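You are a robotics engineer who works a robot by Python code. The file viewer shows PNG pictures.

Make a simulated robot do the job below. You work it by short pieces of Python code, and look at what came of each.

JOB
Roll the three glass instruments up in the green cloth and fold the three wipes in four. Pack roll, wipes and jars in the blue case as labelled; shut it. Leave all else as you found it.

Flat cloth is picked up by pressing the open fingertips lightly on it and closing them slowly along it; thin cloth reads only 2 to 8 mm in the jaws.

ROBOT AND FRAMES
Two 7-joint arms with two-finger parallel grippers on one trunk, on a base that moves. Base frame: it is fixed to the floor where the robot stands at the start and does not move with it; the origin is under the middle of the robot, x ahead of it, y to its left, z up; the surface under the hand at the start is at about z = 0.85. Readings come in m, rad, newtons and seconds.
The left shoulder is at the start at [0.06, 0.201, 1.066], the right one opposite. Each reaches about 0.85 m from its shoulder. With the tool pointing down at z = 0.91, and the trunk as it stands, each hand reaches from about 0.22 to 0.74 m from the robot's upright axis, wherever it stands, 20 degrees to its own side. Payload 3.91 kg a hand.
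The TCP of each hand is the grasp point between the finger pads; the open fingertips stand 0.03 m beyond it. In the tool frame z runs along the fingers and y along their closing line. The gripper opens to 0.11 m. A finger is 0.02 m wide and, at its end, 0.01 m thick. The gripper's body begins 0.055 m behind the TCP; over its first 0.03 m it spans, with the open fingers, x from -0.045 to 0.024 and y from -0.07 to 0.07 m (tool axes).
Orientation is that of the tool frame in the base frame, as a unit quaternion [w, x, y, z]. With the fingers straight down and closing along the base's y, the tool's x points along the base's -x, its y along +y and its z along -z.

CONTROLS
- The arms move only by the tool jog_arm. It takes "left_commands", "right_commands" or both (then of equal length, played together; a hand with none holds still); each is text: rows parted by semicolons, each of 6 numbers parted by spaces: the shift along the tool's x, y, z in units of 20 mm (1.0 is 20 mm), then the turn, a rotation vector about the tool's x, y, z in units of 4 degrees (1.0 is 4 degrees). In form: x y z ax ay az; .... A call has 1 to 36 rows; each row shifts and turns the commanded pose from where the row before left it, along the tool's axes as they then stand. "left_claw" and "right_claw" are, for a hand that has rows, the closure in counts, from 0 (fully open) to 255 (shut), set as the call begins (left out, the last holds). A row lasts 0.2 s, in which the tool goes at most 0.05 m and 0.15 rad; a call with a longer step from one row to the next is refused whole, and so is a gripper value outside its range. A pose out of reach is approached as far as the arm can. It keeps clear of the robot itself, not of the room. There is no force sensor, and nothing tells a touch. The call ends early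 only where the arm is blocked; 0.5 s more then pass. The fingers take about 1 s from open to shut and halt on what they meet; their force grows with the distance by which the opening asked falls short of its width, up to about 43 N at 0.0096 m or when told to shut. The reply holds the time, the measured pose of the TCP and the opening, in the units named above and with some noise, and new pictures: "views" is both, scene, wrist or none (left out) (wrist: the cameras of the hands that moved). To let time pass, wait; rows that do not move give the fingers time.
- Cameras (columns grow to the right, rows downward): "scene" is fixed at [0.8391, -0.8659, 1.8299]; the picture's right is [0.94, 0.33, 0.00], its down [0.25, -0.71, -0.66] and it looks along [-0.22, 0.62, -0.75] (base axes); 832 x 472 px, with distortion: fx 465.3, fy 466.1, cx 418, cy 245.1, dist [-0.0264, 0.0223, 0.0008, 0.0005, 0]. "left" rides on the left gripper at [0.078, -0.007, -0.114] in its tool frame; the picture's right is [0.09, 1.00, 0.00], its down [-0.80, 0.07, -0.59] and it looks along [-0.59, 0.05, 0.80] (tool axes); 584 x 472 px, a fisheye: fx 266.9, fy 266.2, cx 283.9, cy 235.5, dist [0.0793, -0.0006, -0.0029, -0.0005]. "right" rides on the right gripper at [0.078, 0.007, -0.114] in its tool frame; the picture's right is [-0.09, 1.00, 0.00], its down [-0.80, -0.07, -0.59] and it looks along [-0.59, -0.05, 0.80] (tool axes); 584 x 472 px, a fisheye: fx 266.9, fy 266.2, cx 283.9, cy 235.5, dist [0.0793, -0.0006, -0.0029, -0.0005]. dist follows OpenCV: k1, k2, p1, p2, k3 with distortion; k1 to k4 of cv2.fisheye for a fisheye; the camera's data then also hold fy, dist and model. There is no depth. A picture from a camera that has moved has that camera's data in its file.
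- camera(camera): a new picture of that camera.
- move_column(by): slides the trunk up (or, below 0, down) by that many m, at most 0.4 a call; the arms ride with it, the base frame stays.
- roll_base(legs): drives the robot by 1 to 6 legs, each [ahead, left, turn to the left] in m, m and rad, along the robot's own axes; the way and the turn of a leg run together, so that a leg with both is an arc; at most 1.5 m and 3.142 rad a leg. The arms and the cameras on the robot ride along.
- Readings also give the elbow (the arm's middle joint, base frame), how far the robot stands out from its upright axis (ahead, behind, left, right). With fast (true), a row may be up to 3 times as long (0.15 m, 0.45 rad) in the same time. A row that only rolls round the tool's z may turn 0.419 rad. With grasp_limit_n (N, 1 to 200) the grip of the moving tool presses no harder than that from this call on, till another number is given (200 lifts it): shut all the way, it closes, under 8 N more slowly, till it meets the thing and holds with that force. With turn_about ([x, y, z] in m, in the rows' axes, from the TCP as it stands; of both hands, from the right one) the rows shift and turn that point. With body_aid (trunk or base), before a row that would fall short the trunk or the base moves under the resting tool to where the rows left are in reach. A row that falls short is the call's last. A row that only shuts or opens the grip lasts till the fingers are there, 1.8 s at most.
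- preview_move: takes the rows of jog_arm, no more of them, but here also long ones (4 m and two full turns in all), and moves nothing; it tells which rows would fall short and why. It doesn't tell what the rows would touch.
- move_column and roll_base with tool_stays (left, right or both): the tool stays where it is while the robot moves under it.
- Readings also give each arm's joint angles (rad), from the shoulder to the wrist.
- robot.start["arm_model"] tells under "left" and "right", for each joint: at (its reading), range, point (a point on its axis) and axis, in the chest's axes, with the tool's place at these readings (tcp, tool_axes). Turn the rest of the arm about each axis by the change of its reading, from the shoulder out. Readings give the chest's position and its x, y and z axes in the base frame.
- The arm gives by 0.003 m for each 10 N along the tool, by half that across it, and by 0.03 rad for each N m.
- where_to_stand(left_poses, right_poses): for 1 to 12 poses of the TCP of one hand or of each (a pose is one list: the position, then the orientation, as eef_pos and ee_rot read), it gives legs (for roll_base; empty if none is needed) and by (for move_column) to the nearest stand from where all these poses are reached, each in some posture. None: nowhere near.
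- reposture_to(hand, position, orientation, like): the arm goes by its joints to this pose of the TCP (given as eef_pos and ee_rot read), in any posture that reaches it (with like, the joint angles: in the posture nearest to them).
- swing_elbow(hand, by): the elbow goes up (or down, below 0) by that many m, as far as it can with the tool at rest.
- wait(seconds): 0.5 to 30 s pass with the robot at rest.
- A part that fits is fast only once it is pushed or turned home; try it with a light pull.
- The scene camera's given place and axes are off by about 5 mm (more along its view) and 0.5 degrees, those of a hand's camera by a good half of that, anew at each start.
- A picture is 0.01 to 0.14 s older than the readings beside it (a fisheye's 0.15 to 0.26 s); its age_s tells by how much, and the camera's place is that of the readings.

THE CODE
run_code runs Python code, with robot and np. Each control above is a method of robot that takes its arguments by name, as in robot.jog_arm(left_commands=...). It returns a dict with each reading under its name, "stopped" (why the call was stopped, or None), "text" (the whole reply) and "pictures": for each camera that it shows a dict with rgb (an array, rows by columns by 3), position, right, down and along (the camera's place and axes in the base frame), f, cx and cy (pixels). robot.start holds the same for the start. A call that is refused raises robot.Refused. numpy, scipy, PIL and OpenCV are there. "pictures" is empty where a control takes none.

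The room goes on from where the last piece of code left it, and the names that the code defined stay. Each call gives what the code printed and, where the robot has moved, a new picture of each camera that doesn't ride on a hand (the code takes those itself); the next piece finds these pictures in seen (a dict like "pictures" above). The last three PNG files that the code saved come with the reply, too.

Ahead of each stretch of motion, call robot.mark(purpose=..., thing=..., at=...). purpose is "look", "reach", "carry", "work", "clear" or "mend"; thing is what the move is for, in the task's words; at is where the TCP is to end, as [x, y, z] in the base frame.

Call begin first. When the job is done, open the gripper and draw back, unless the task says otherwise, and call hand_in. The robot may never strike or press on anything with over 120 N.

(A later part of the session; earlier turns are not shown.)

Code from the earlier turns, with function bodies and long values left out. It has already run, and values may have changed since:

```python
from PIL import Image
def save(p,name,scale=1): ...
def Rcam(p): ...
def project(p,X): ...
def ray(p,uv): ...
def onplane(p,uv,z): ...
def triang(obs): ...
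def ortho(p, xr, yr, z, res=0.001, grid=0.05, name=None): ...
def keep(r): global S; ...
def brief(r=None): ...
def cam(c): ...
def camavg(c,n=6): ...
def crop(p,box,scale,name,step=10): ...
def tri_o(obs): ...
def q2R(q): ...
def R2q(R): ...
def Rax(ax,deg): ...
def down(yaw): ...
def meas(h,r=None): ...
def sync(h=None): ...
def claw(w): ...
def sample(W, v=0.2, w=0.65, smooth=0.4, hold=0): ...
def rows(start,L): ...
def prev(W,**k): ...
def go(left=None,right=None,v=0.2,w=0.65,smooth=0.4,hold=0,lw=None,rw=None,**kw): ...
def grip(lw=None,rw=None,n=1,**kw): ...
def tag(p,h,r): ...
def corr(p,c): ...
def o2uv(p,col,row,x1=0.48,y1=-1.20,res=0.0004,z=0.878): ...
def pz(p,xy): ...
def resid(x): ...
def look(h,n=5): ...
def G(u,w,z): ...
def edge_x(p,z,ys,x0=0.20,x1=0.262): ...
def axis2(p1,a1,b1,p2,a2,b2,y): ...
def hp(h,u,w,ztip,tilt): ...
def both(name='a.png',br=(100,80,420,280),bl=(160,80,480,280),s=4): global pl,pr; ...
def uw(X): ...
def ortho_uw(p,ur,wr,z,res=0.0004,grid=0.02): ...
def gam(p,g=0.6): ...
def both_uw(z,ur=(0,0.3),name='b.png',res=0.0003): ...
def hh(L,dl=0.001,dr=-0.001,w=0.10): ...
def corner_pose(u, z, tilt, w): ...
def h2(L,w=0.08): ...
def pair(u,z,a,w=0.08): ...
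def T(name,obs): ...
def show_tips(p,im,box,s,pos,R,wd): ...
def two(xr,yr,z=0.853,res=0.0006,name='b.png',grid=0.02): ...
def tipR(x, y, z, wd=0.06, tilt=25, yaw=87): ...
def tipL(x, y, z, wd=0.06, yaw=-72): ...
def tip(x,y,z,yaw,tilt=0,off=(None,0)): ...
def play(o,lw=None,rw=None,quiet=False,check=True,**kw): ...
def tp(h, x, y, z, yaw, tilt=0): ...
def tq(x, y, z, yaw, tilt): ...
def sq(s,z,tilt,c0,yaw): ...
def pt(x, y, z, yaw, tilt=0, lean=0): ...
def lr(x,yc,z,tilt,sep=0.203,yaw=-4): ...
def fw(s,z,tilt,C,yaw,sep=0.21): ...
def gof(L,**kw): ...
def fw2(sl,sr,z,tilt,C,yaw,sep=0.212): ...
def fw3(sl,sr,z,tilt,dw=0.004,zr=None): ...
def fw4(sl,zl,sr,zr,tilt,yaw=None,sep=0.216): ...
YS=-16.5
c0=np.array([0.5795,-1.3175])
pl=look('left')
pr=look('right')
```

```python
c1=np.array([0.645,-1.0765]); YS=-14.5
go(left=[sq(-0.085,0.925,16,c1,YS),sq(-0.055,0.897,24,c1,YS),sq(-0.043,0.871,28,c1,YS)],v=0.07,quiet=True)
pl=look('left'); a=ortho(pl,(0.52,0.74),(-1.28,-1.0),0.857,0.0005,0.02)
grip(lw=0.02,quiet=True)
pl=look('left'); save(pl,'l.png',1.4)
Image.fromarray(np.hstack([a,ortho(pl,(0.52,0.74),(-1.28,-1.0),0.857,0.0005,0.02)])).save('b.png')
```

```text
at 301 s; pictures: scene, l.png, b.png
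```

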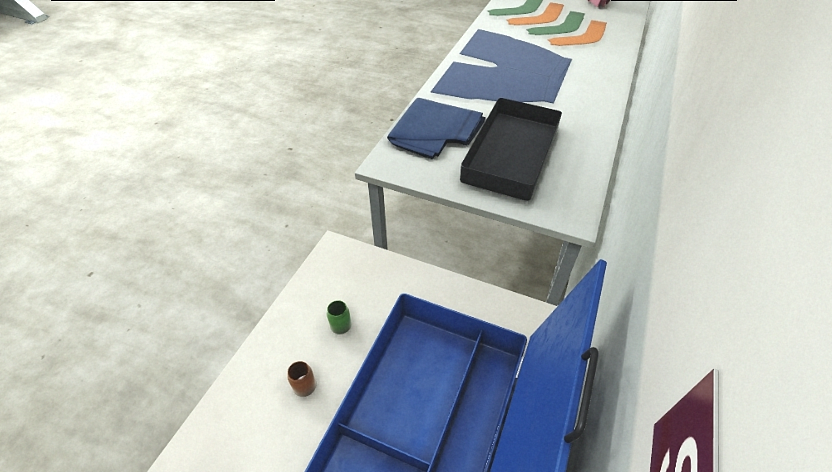

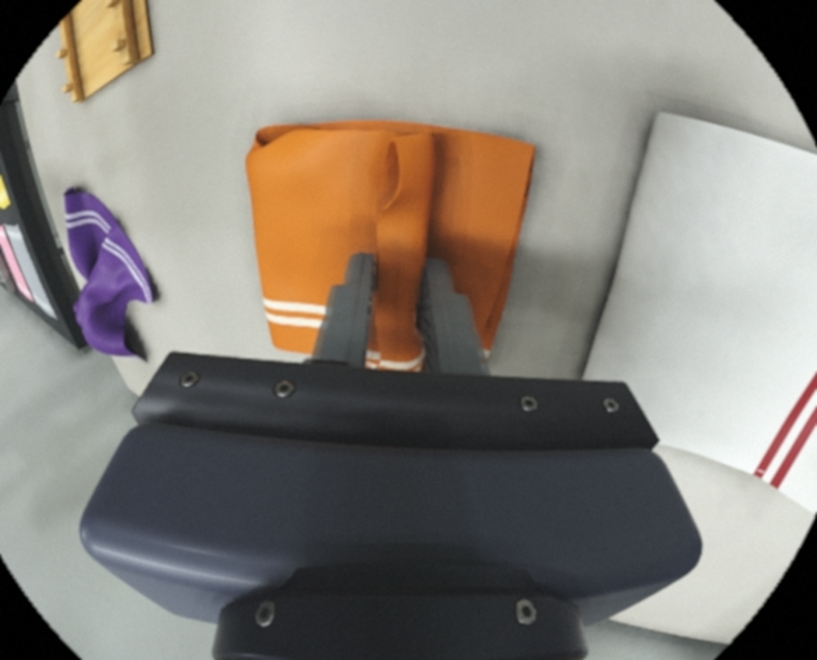

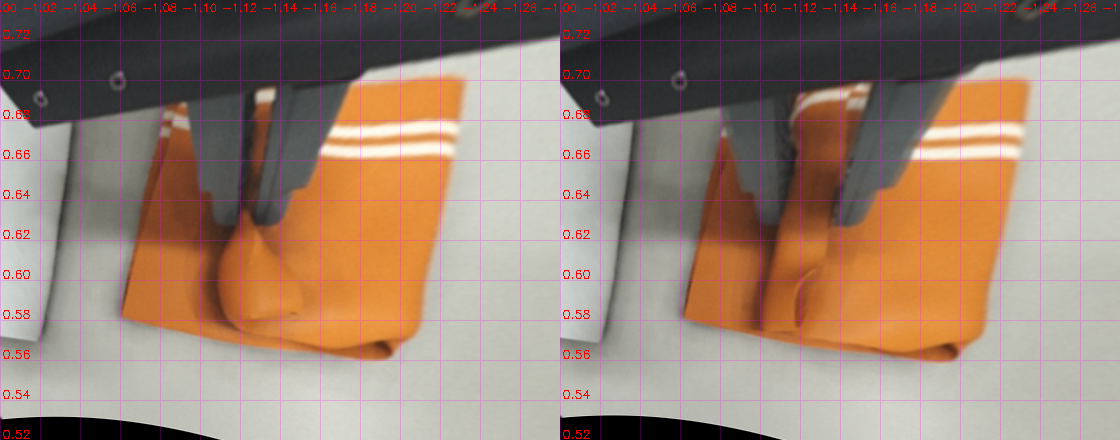

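```python
go(left=[sq(-0.03,0.868,14,c1,YS),sq(-0.005,0.8665,-2,c1,YS),sq(0.012,0.8675,-10,c1,YS),sq(0.016,0.89,-8,c1,YS),sq(-0.03,0.945,0,c1,YS)],v=[0.045,0.045,0.045,0.07,0.12],w=0.5,quiet=True)
pl=look('left'); save(pl,'l.png',1.4)
ortho(pl,(0.52,0.76),(-1.28,-1.0),0.86,0.0004,0.02,'b.png');
```

```text
at 305 s; pictures: scene, l.png, b.png
```

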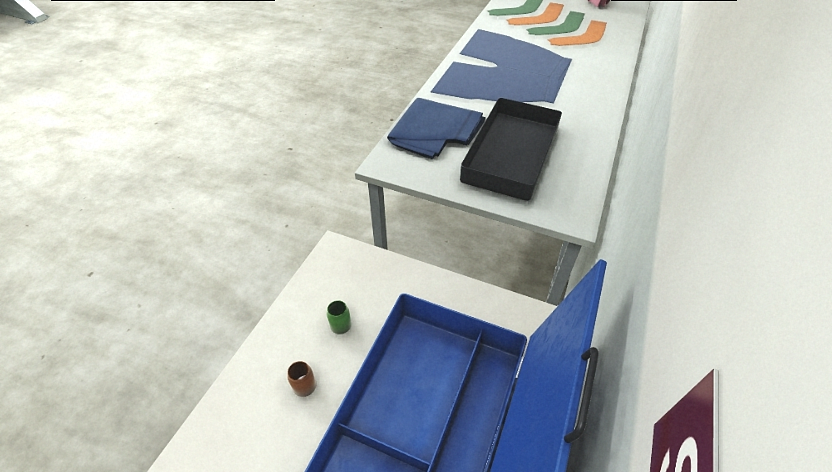

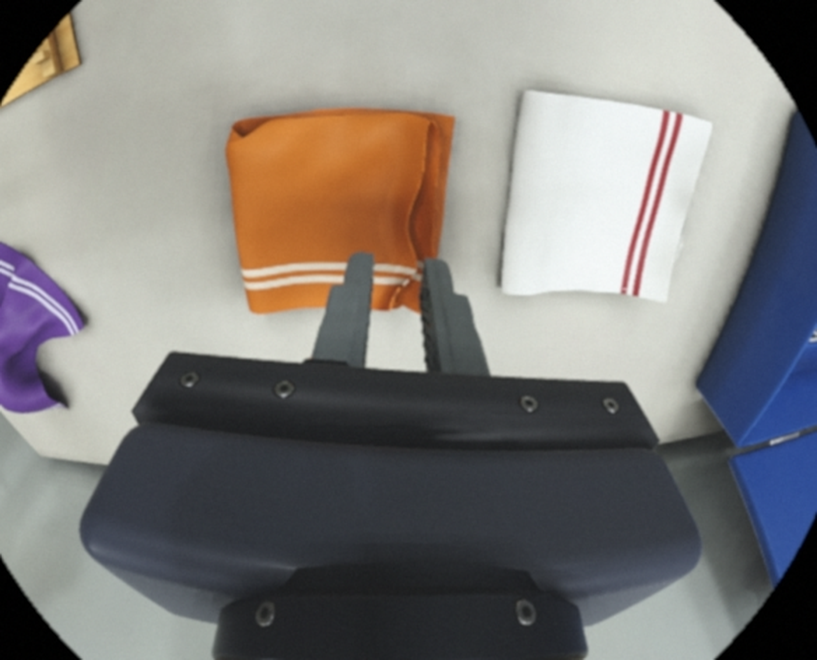

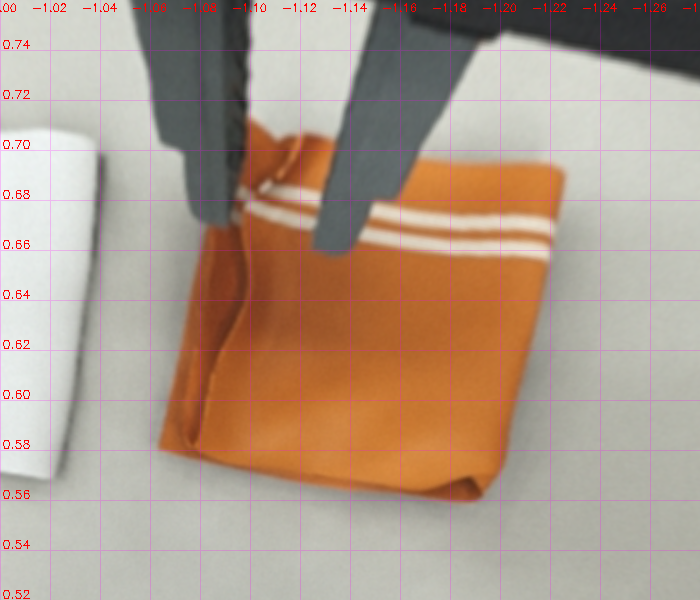

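```python
crop(gam(pl,0.8),(240,70,350,240),6,'c1.png'); print(pl['position'])
pr=look('right'); crop(pr,(380,200,584,400),4,'c2.png')
```

```text
[ 0.55896075 -1.09364078  1.08807879]
at 305 s; pictures: c1.png, c2.png
```

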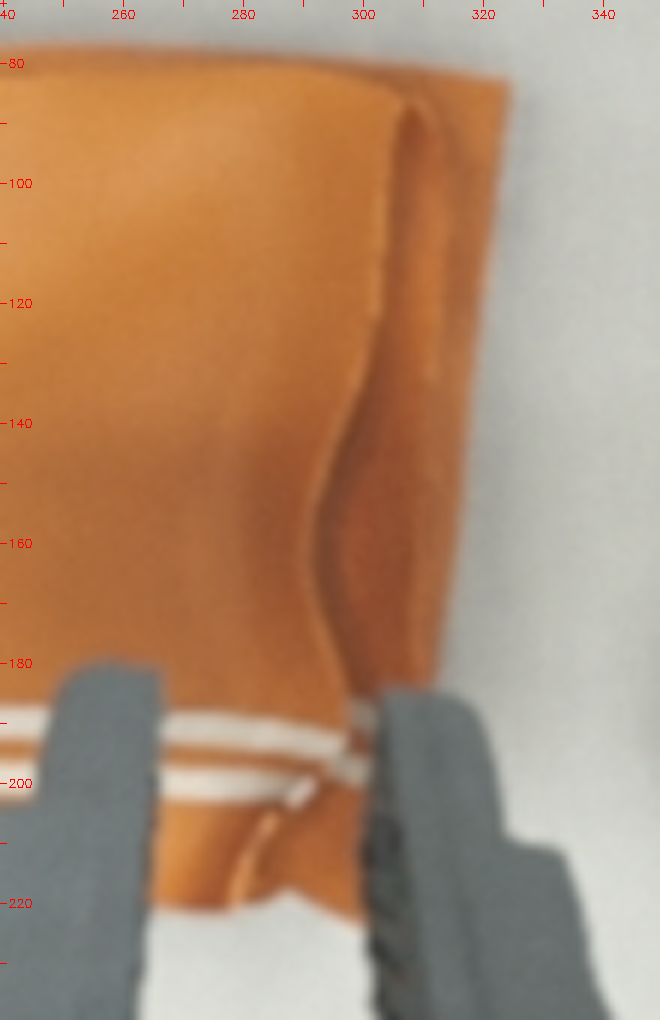

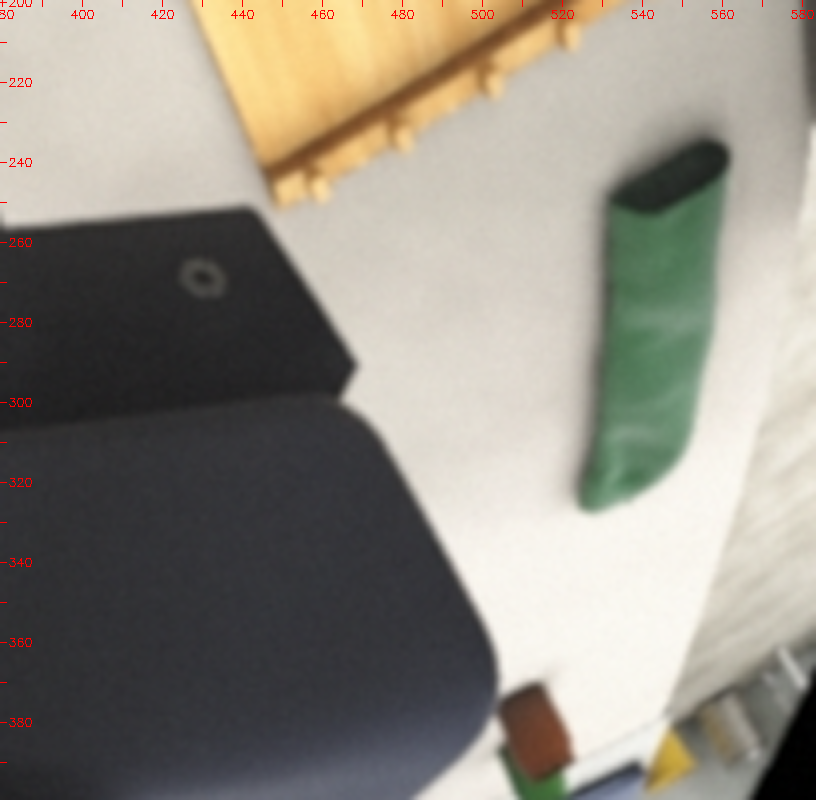

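```python
def sp(s,z,off=0.014):
    a=np.array([-np.sin(np.radians(YS)),np.cos(np.radians(YS))]); b=np.array([a[1],-a[0]])
    xy=c1+s*a+off*b
    return pt(xy[0],xy[1],z,YS-90)
robot.mark(purpose='work',thing='orange wipe',at=list(sp(-0.016,0.853)[0]))
go(left=[sp(-0.058,0.90),sp(-0.056,0.874),sp(-0.035,0.869),sp(-0.017,0.864),sp(-0.016,0.8535)],v=[0.12,0.08,0.045,0.04,0.025],w=0.7,lw=0.046,hold=1,grasp_limit_n=25)
robot.mark(purpose='clear',thing='orange wipe',at=list(sp(-0.06,0.94)[0]))
go(left=[sp(-0.016,0.89),sp(-0.06,0.94)],v=0.12,quiet=True)
pl=look('left'); save(pl,'l.png',1.4)
ortho(pl,(0.52,0.76),(-1.28,-1.0),0.86,0.0004,0.02,'b.png');
```

```text
t=309.2 left at [ 0.6529 -1.0953  0.8851] err mm [-1.6  0.2  1.6] deg [-0.1 -0.1 -0.5] w 0.0462
at 311 s; pictures: scene, l.png, b.png
```

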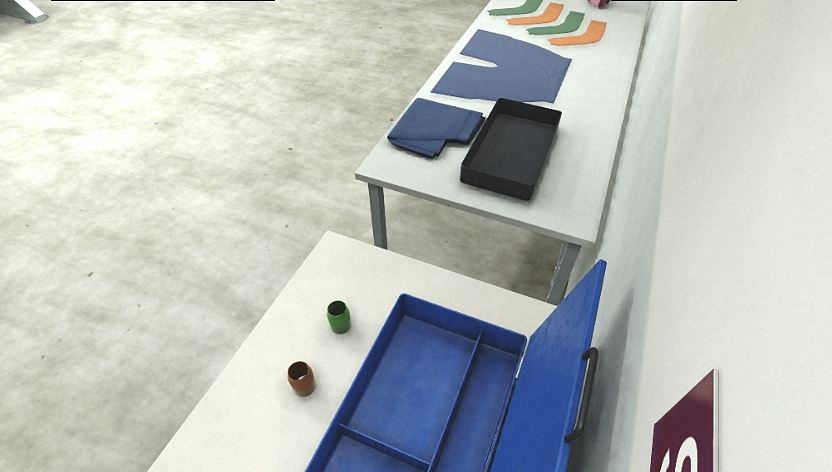

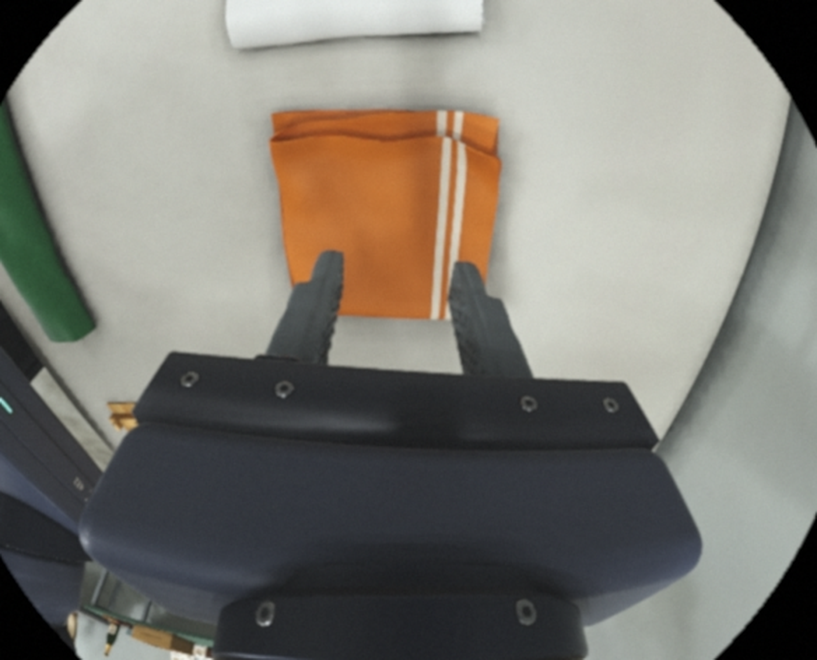

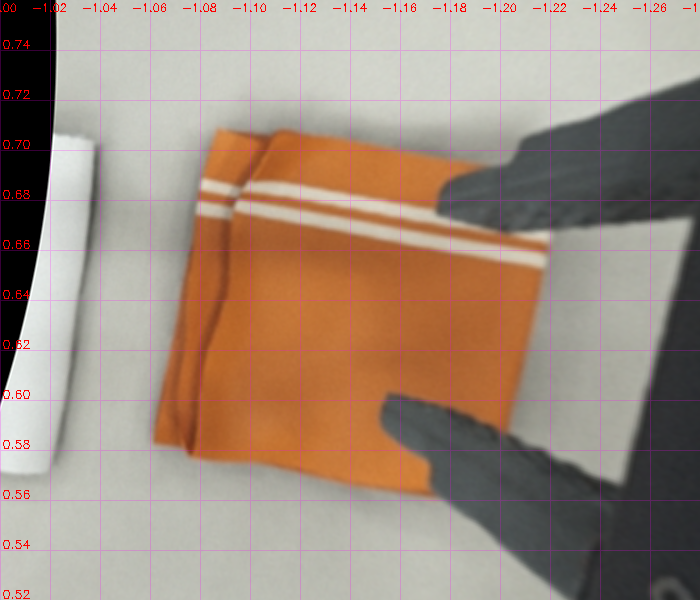

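```python
W2=np.array([0.636,-1.143])
robot.mark(purpose='reach',thing='purple wipe',at=[0.655,-1.385,0.96])
keep(robot.roll_base(legs=[[0,-0.088,0]],tool_stays='right')); sync(); brief(); print(S['text'][:300])
go(left=[((0.655,-1.385,0.965),down(-122))],v=0.15,quiet=True)
pl=look('left'); pr=look('right'); save(pl,'l.png',1.4); save(pr,'r.png',1.4)
two((0.50,0.82),(-1.68,-1.34),0.852,0.0005,'b.png'); brief()
```

```text
stopped None | clock 313.3 | left_eef_pos [0.6361, -1.225, 0.97] | left_ee_rot [0.0, 0.794, 0.608, 0.0] | left_gripper_width 0.0462 | right_eef_pos [0.5648, -1.5516, 0.9959] | right_ee_rot [-0.001, -0.448, 0.894, -0.002] | right_gripper_width 0.0465 | robot x, y, heading [0.0656, -1.3279, -0.065] | trunk travel left (down, up) [-0.579, 0.011] | 
clock: 313.3
left_eef_pos: [0.6361, -1.225, 0.97]
left_ee_rot: [0.0, 0.794, 0.608, 0.0]
left_gripper_width: 0.0462
left_joint angles: [-0.066, 0.897, 0.133, 1.353, -0.536, 1.019, -1.306]
left_elbow: [0.403, -1.09, 1.339]
right_eef_pos: [0.5648, -1.5516, 0.9959]
right_ee_rot: [-0.001, -0.448, 0.894, 
stopped None | clock 315.3 | left_eef_pos [0.655, -1.3848, 0.9645] | left_ee_rot [-0.002, 0.874, 0.486, -0.001] | left_gripper_width 0.0462 | right_eef_pos [0.5648, -1.5518, 0.996] | right_ee_rot [-0.001, -0.448, 0.894, -0.002] | right_gripper_width 0.0465 | robot x, y, heading [0.0656, -1.3278, -0.065] | trunk travel left (down, up) [-0.579, 0.011] |
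at 315 s; pictures: scene, l.png, r.png, b.png
```

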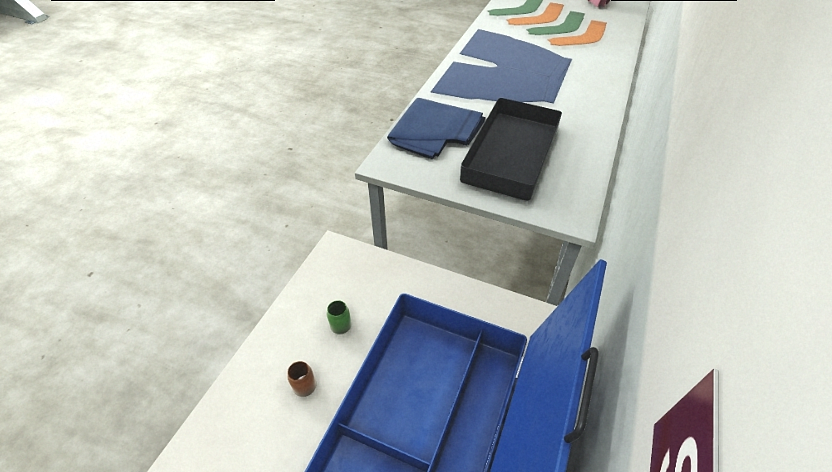

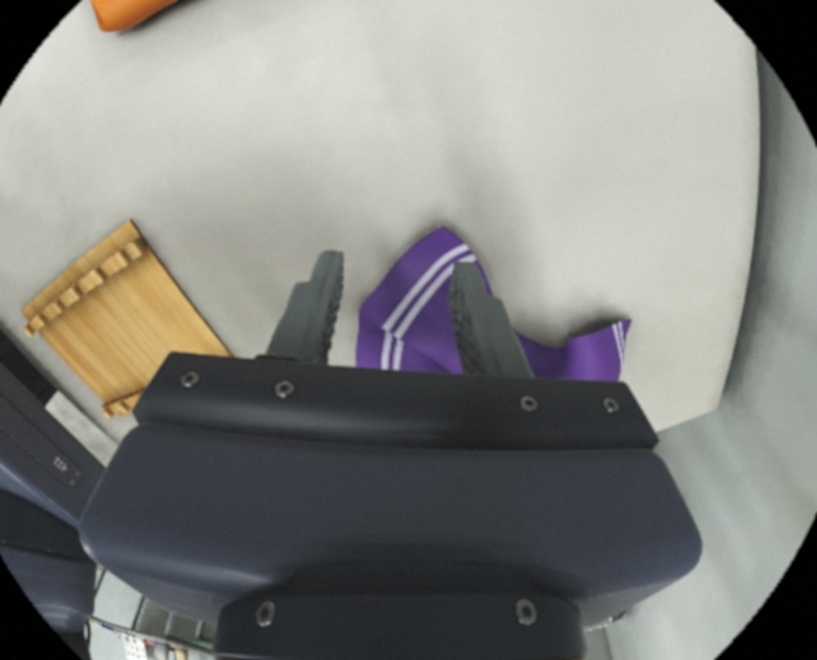

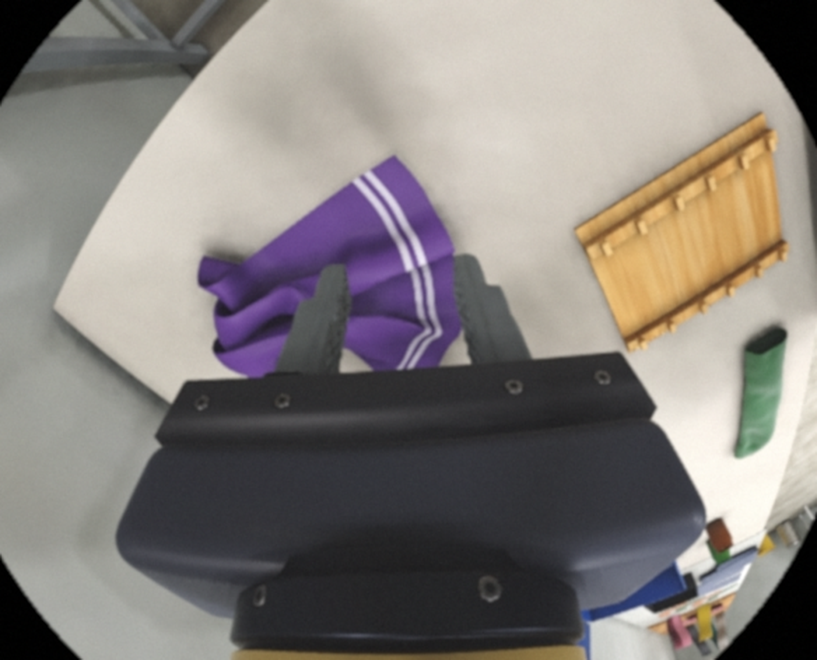

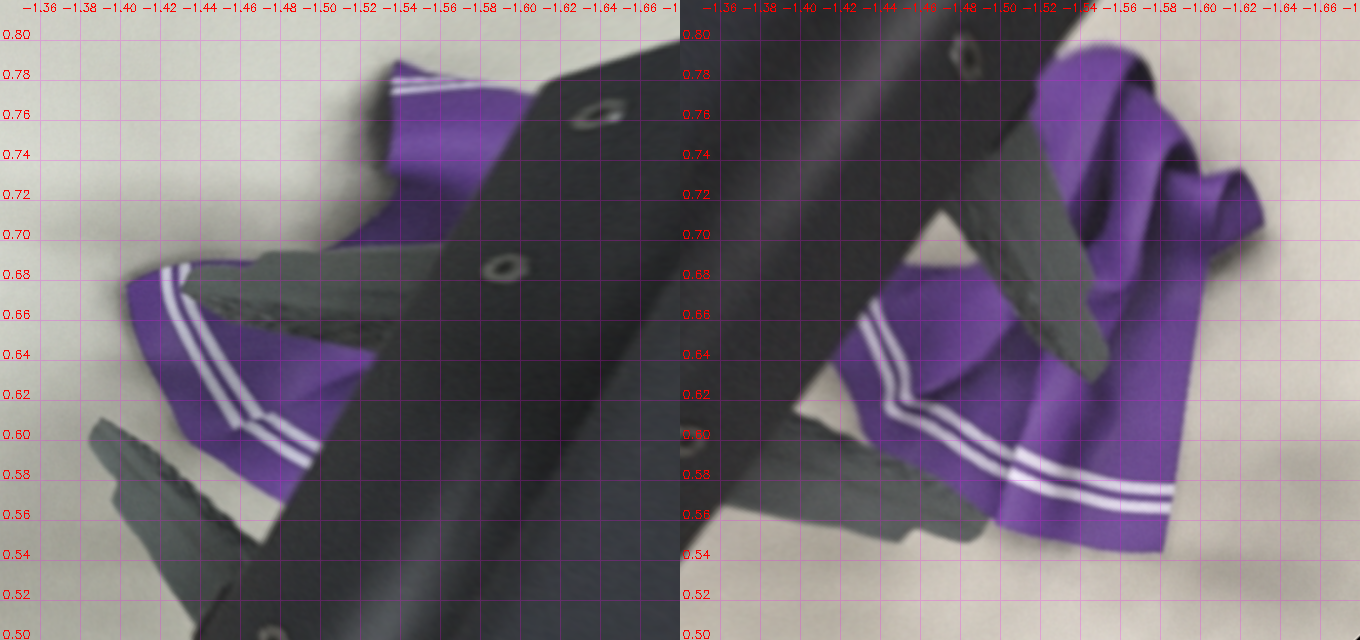

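```python
robot.mark(purpose='reach',thing='purple wipe',at=[0.660,-1.4265,0.878])
go(left=[((0.660,-1.422,0.915),down(-152)),((0.660,-1.4265,0.895),down(-157))],v=[0.1,0.06],quiet=True)
pl=look('left'); save(pl,'l.png',1.4); ortho(pl,(0.58,0.74),(-1.52,-1.36),0.852,0.00025,0.02,'b.png'); brief(); print(S['left_joint angles'])
```

```text
stopped None | clock 317.5 | left_eef_pos [0.66, -1.4267, 0.8954] | left_ee_rot [-0.001, 0.98, 0.201, 0.002] | left_gripper_width 0.0462 | right_eef_pos [0.5648, -1.5519, 0.9959] | right_ee_rot [-0.001, -0.448, 0.894, -0.002] | right_gripper_width 0.0465 | robot x, y, heading [0.0656, -1.3278, -0.065] | trunk travel left (down, up) [-0.579, 0.011] | 
[-0.307, 1.41, 0.286, 0.792, -0.67, 1.18, -1.965]
at 318 s; pictures: scene, l.png, b.png
```

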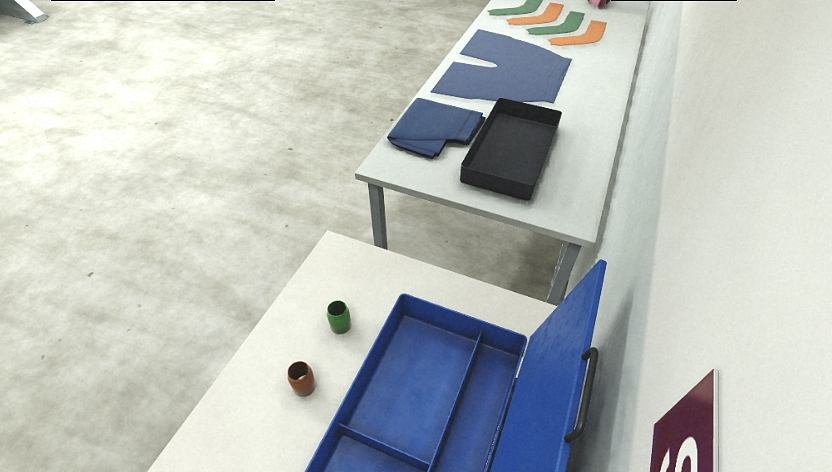

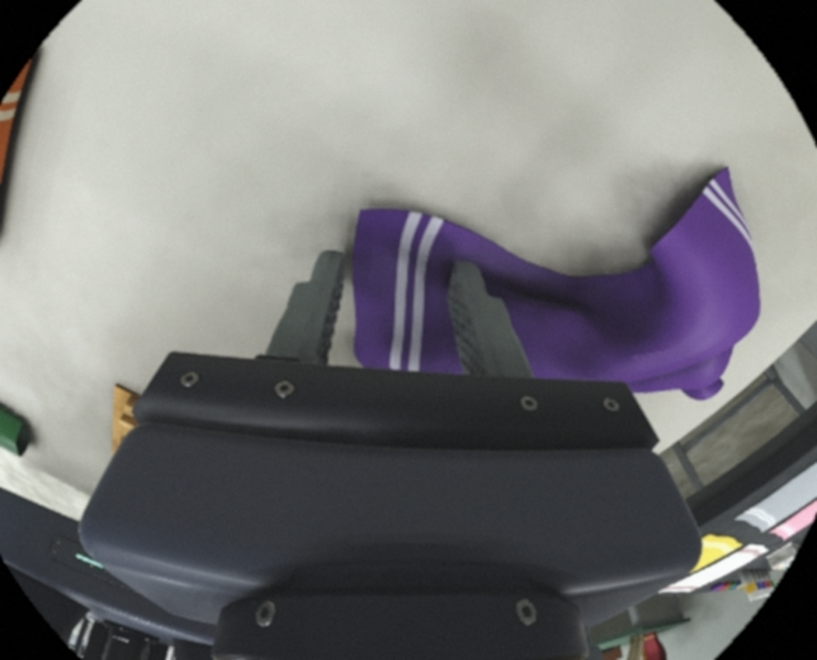

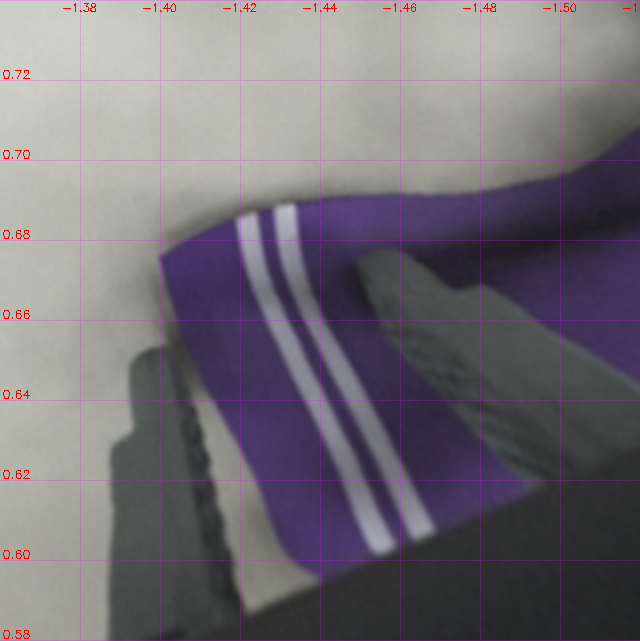

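```python
go(left=[((0.656,-1.4255,0.8785),down(-157))],v=0.035,smooth=0.2)
grip(lw=0,grasp_limit_n=7.9)
pl=look('left'); save(pl,'l0.png',1.4)
```

```text
t=318.5 left at [ 0.6569 -1.426   0.8816] err mm [ 0.9 -0.5  3.1] deg [ 0.1 -0.4  0.3] w 0.0462
t=322.0 left at [ 0.6571 -1.426   0.8816] err mm [ 1.1 -0.5  3.1] deg [ 0.  -0.1 -0. ] w 0.0025
at 322 s; pictures: scene, l0.png
```

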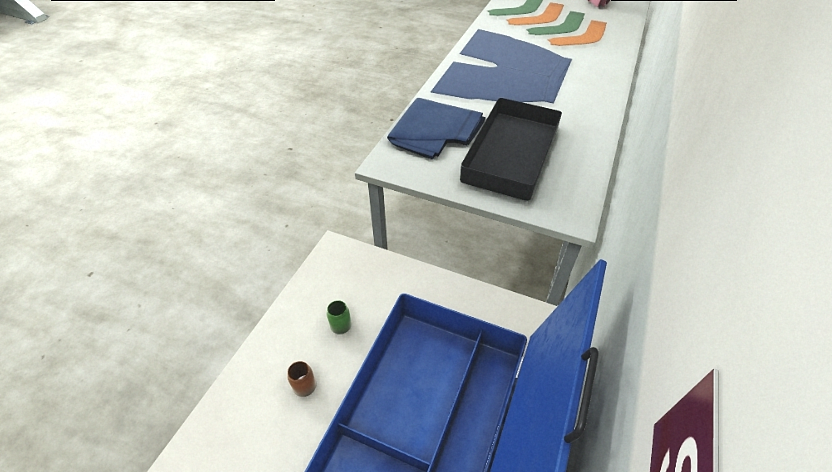

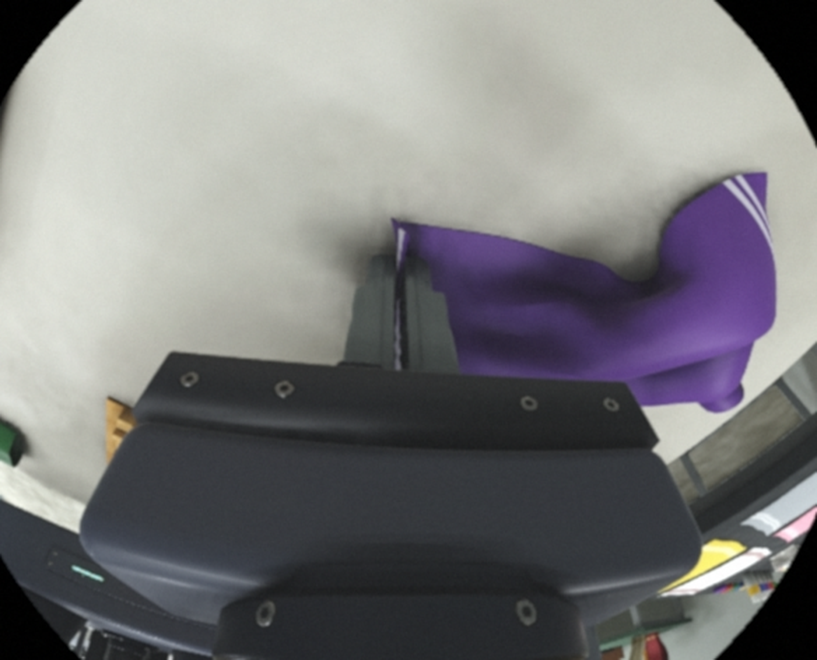

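```python
robot.mark(purpose='reach',thing='purple wipe',at=[0.5635,-1.559,0.878])
go(left=[((0.652,-1.42,0.893),down(-152)),((0.632,-1.398,0.895),down(-128)),((0.612,-1.385,0.895),down(-108))],
   right=[((0.565,-1.553,0.985),down(57)),((0.564,-1.557,0.94),down(74)),((0.5635,-1.559,0.90),down(84))],v=0.08,w=0.55,lw=0,rw=0.046,grasp_limit_n=22)
pl=look('left'); pr=look('right'); save(pl,'l.png',1.4); save(pr,'r.png',1.4); ortho(pr,(0.50,0.66),(-1.64,-1.48),0.852,0.00025,0.02,'b.png');
```

```text
t=325.2 left at [ 0.6128 -1.3854  0.895 ] err mm [ 0.8 -0.4  0. ] deg [-0.2  0.   0. ] w 0.0025
t=325.2 right at [ 0.5643 -1.5578  0.8998] err mm [ 0.8  1.2 -0.2] deg [ 0.   0.  -0.2] w 0.0465
at 325 s; pictures: scene, l.png, r.png, b.png
```

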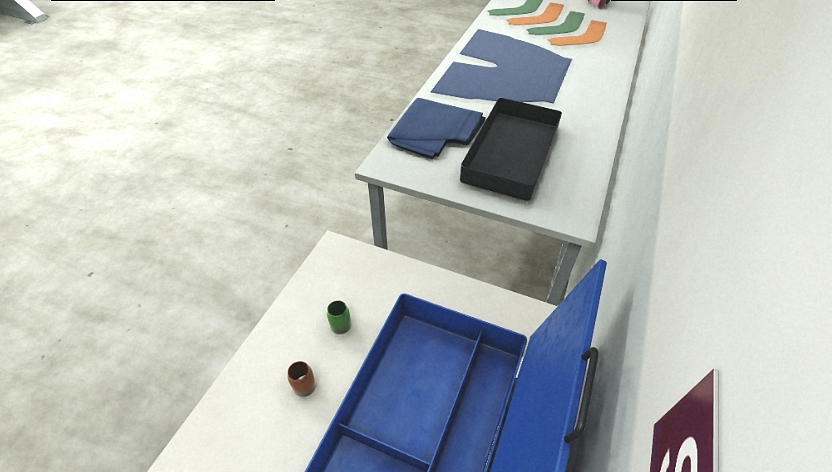

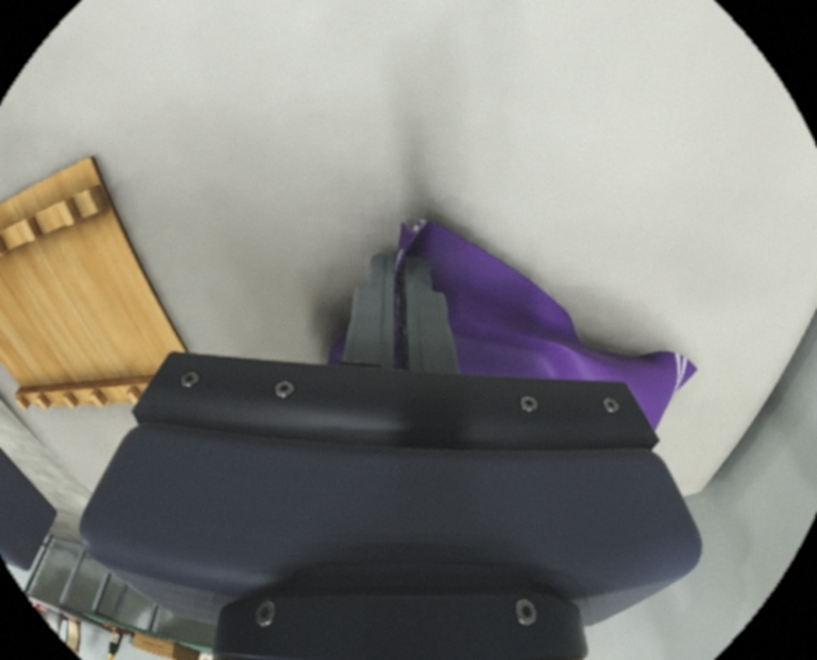

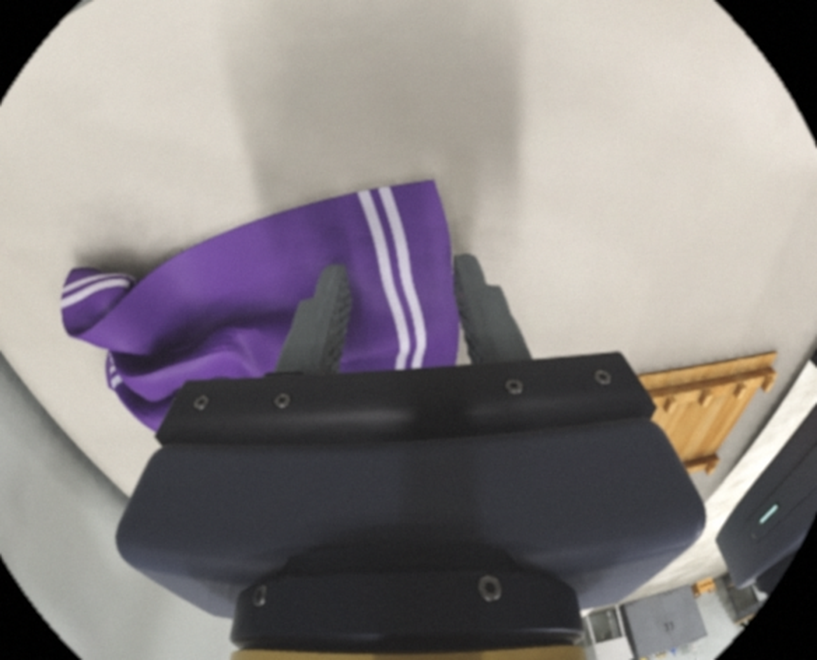

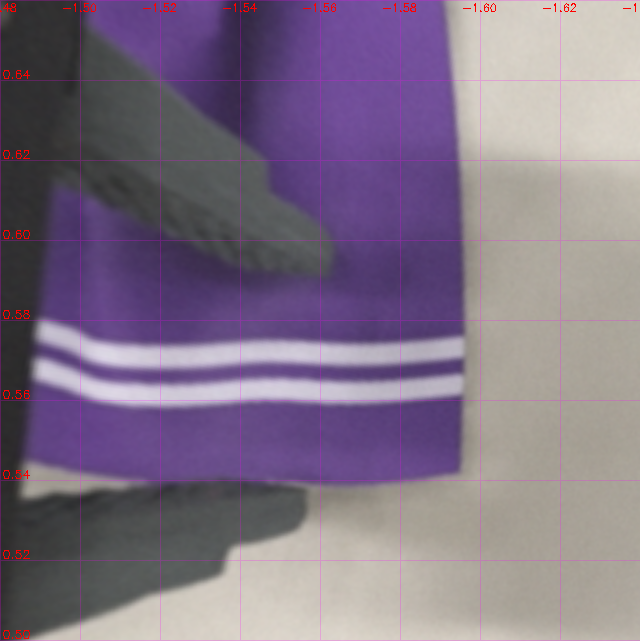

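```python
go(right=[((0.557,-1.570,0.889),down(90)),((0.557,-1.570,0.8785),down(90))],v=[0.05,0.03],smooth=0.2)
grip(rw=0,grasp_limit_n=7.9)
pr=look('right'); save(pr,'r.png',1.4)
```

```text
t=326.7 right at [ 0.558  -1.5689  0.8807] err mm [1.  1.1 2.2] deg [ 0.1 -0.1 -0.2] w 0.0462
t=330.2 right at [ 0.5583 -1.5691  0.8808] err mm [1.3 0.9 2.3] deg [ 0.1 -0.2  0.2] w 0.0025
at 330 s; pictures: scene, r.png
```

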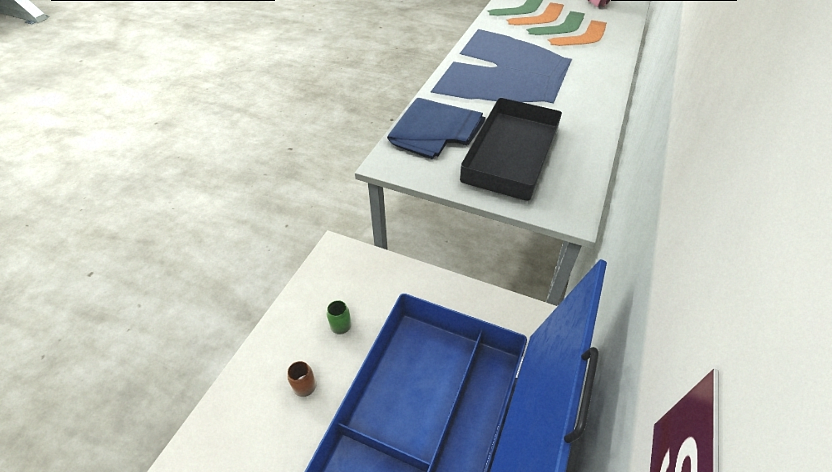

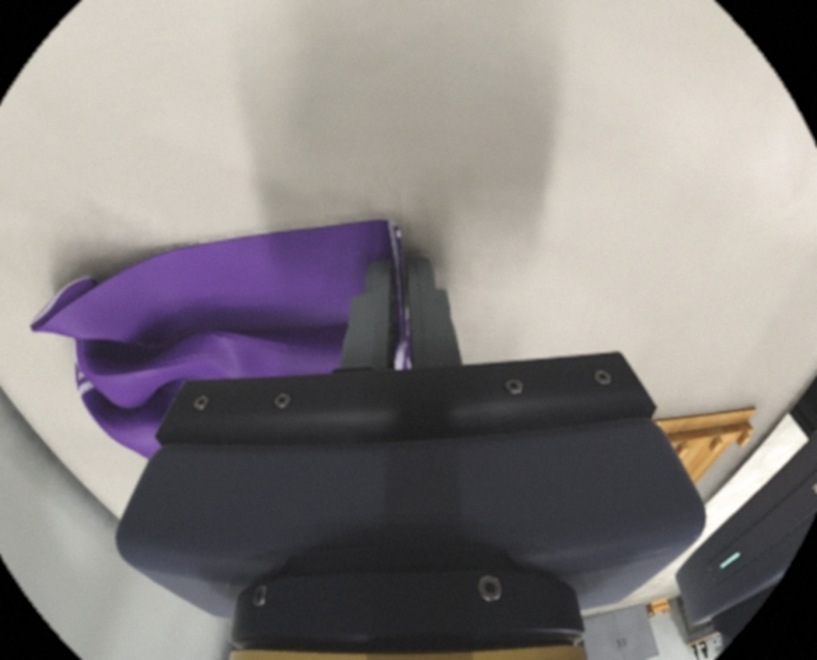

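```python
def f5(x,y,z,tilt,yaw=-4,sep=0.212): return fw(0,z,tilt,(x,y),yaw,sep)
robot.mark(purpose='work',thing='purple wipe',at=list(f5(0.70,-1.41,1.125,0)[0][0]))
gof([f5(0.587,-1.475,0.885,0,-12,0.198),f5(0.61,-1.46,0.97,0,-8,0.21),f5(0.66,-1.43,1.07,0,-5),f5(0.70,-1.41,1.125,0)],v=0.14,lw=0,rw=0,grasp_limit_n=22,hold=3)
pl=look('left'); pr=look('right'); save(pl,'l.png',1.4); save(pr,'r.png',1.4)
```

```text
t=333.7 left at [ 0.7079 -1.3041  1.1554] err mm [0.5 0.2 0.4] deg [0.1 0.2 0. ] w 0.0025
t=333.7 right at [ 0.6939 -1.5143  1.1549] err mm [ 1.3  1.4 -0.1] deg [-0.1  0.2  0. ] w 0.0027
at 334 s; pictures: scene, l.png, r.png
```

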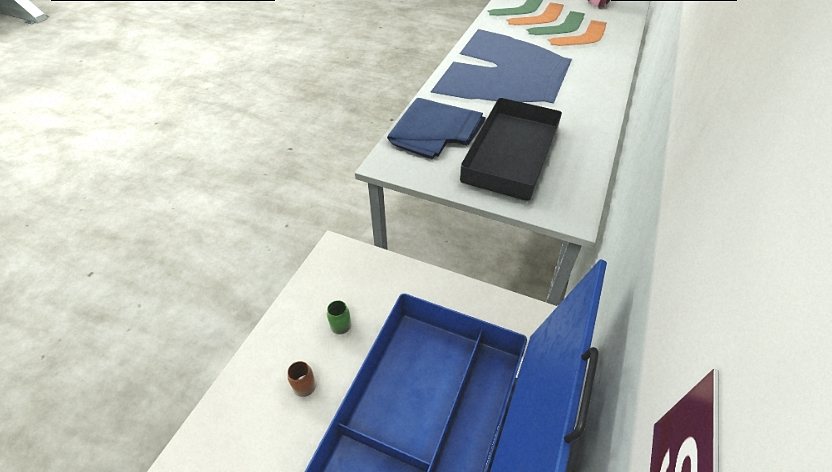

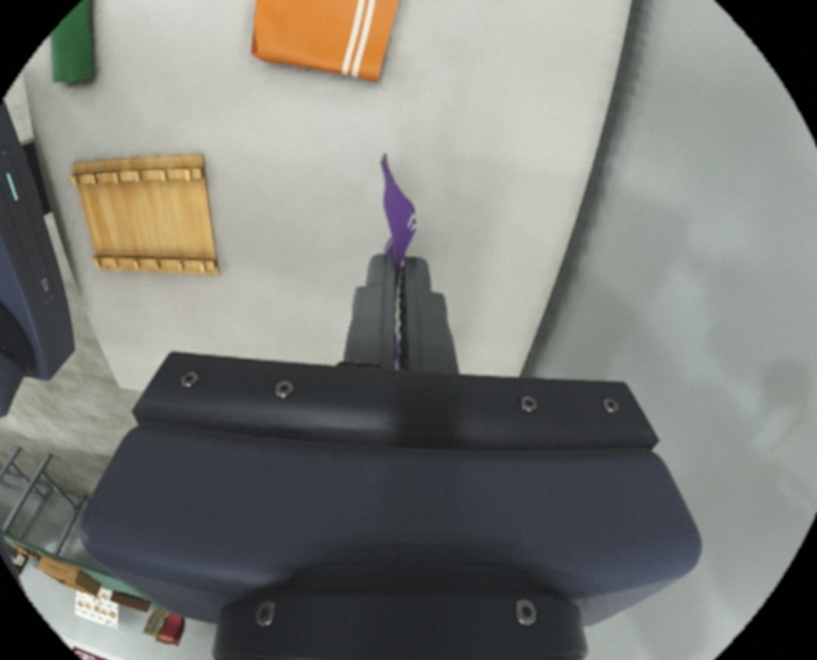

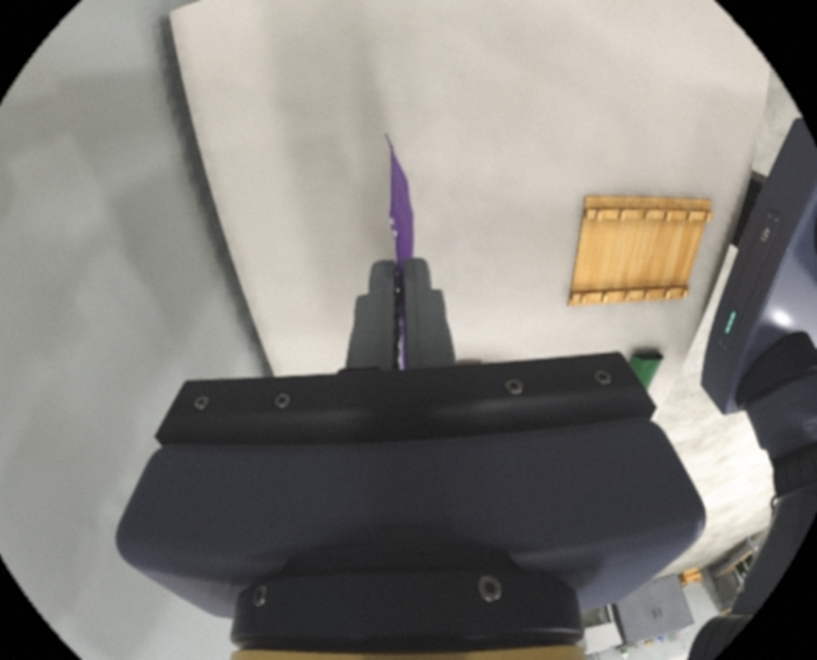

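```python
robot.mark(purpose='work',thing='purple wipe',at=list(f5(0.565,-1.40,0.93,0)[0][0]))
def f6(x,z,tilt=0): return f5(x,-1.41+(0.70-x)*0.07,z,tilt)
gof([f6(0.705,1.083),f6(0.665,1.066,-3),f6(0.615,1.03,-6),f6(0.565,0.975,-8),f6(0.525,0.928,-8),f6(0.565,0.93,0)],v=[0.12,0.12,0.12,0.12,0.1,0.08])
pl=look('left'); pr=look('right'); save(pl,'l.png',1.4); save(pr,'r.png',1.4); two((0.46,0.78),(-1.60,-1.22),0.852,0.0006,'b.png')
```

```text
t=337.9 left at [ 0.572  -1.295   0.9604] err mm [-0.4 -0.2  0.4] deg [ 0.2 -0.   0. ] w 0.0025
t=337.9 right at [ 0.5579 -1.5052  0.9602] err mm [0.3 1.1 0.2] deg [ 0.1 -0.2 -0.1] w 0.0027
at 338 s; pictures: scene, l.png, r.png, b.png
```

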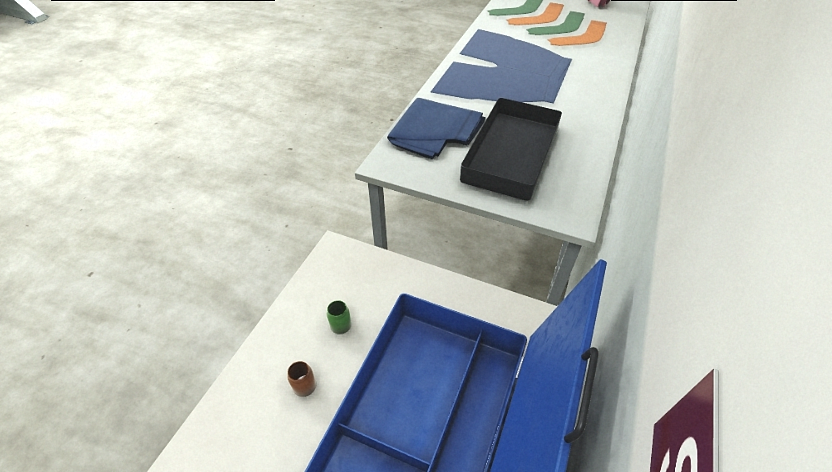

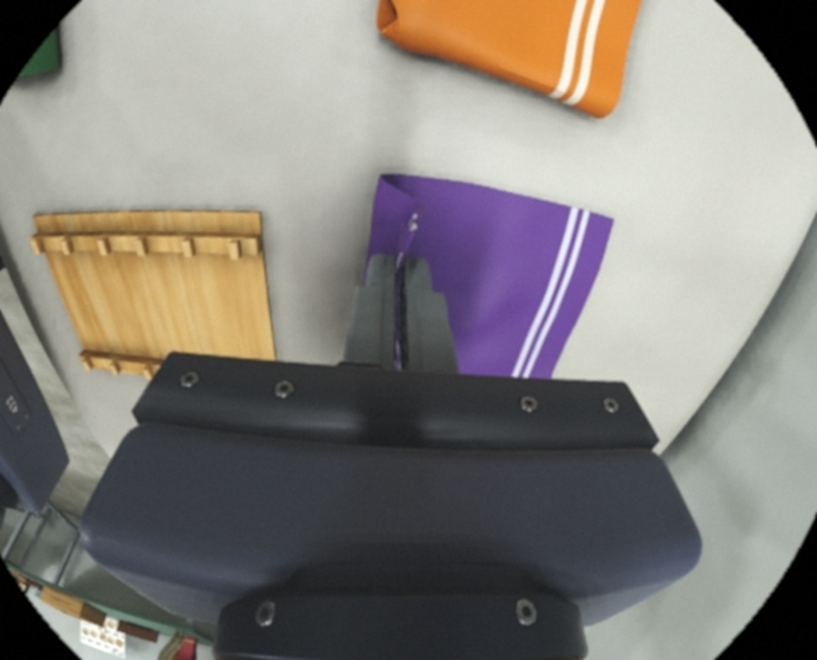

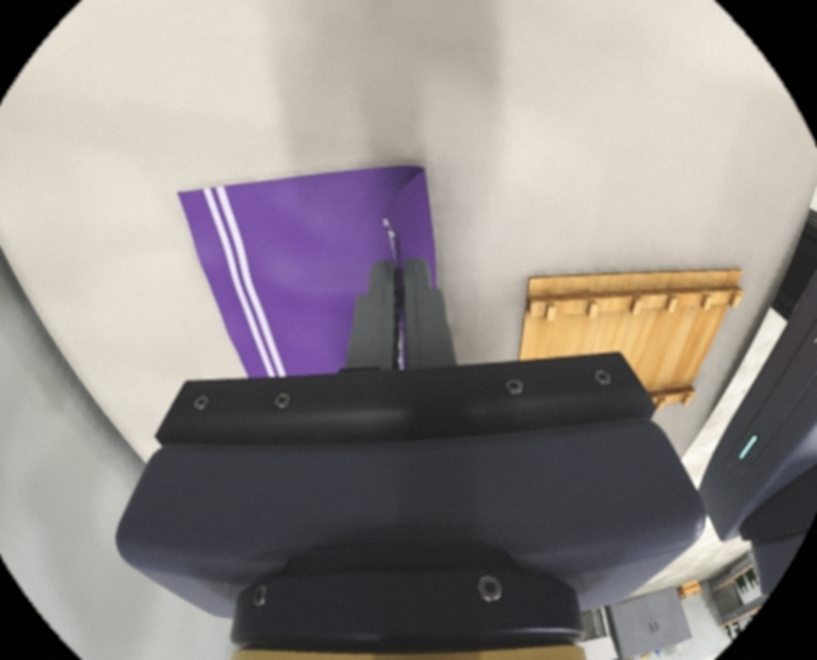

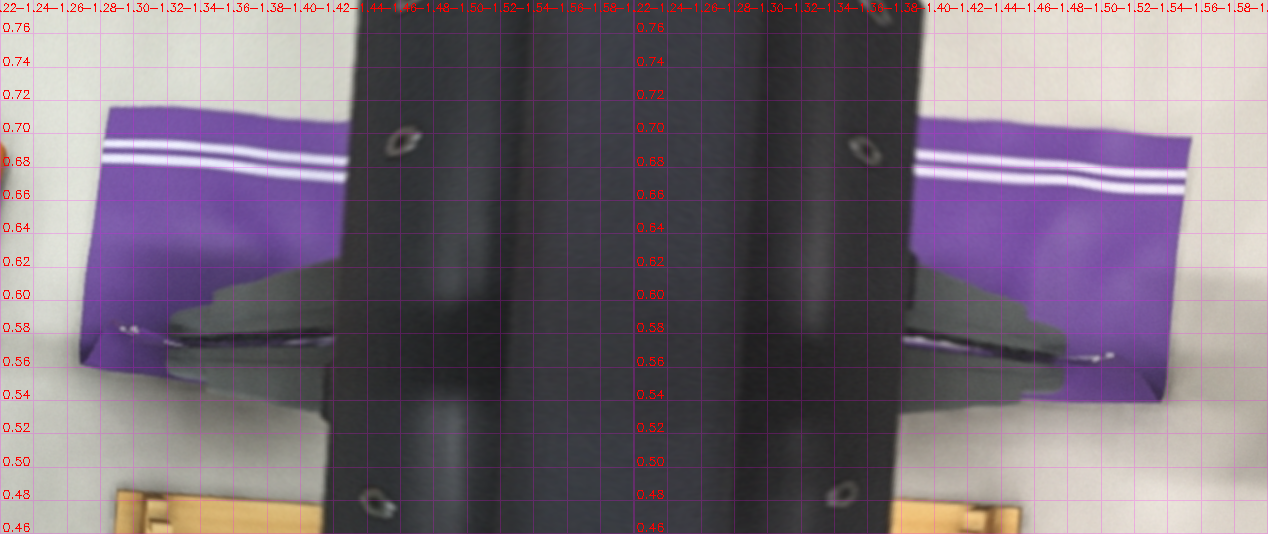

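```python
C=(0.707,-1.418); YW=-4.5
robot.mark(purpose='work',thing='purple wipe',at=list(fw(0.033,0.864,15,C,YW,0.214)[0][0]))
gof([fw(0.10,0.932,4,C,YW,0.213),fw(0.06,0.912,10,C,YW,0.214),fw(0.038,0.882,14,C,YW,0.214),fw(0.033,0.864,15,C,YW,0.214)],v=0.07,quiet=True)
pl=look('left'); pr=look('right'); two((0.50,0.76),(-1.60,-1.22),0.853,0.0006,'b0.png')
grip(lw=0.018,rw=0.018,quiet=True)
pl=look('left'); pr=look('right')
Image.fromarray(np.vstack([crop(pl,(140,110,370,270),4,None),crop(pr,(200,110,430,270),4,None)])).save('l.png')
two((0.50,0.76),(-1.60,-1.22),0.853,0.0006,'b.png')
```

```text
at 342 s; pictures: scene, b0.png, l.png, b.png
```

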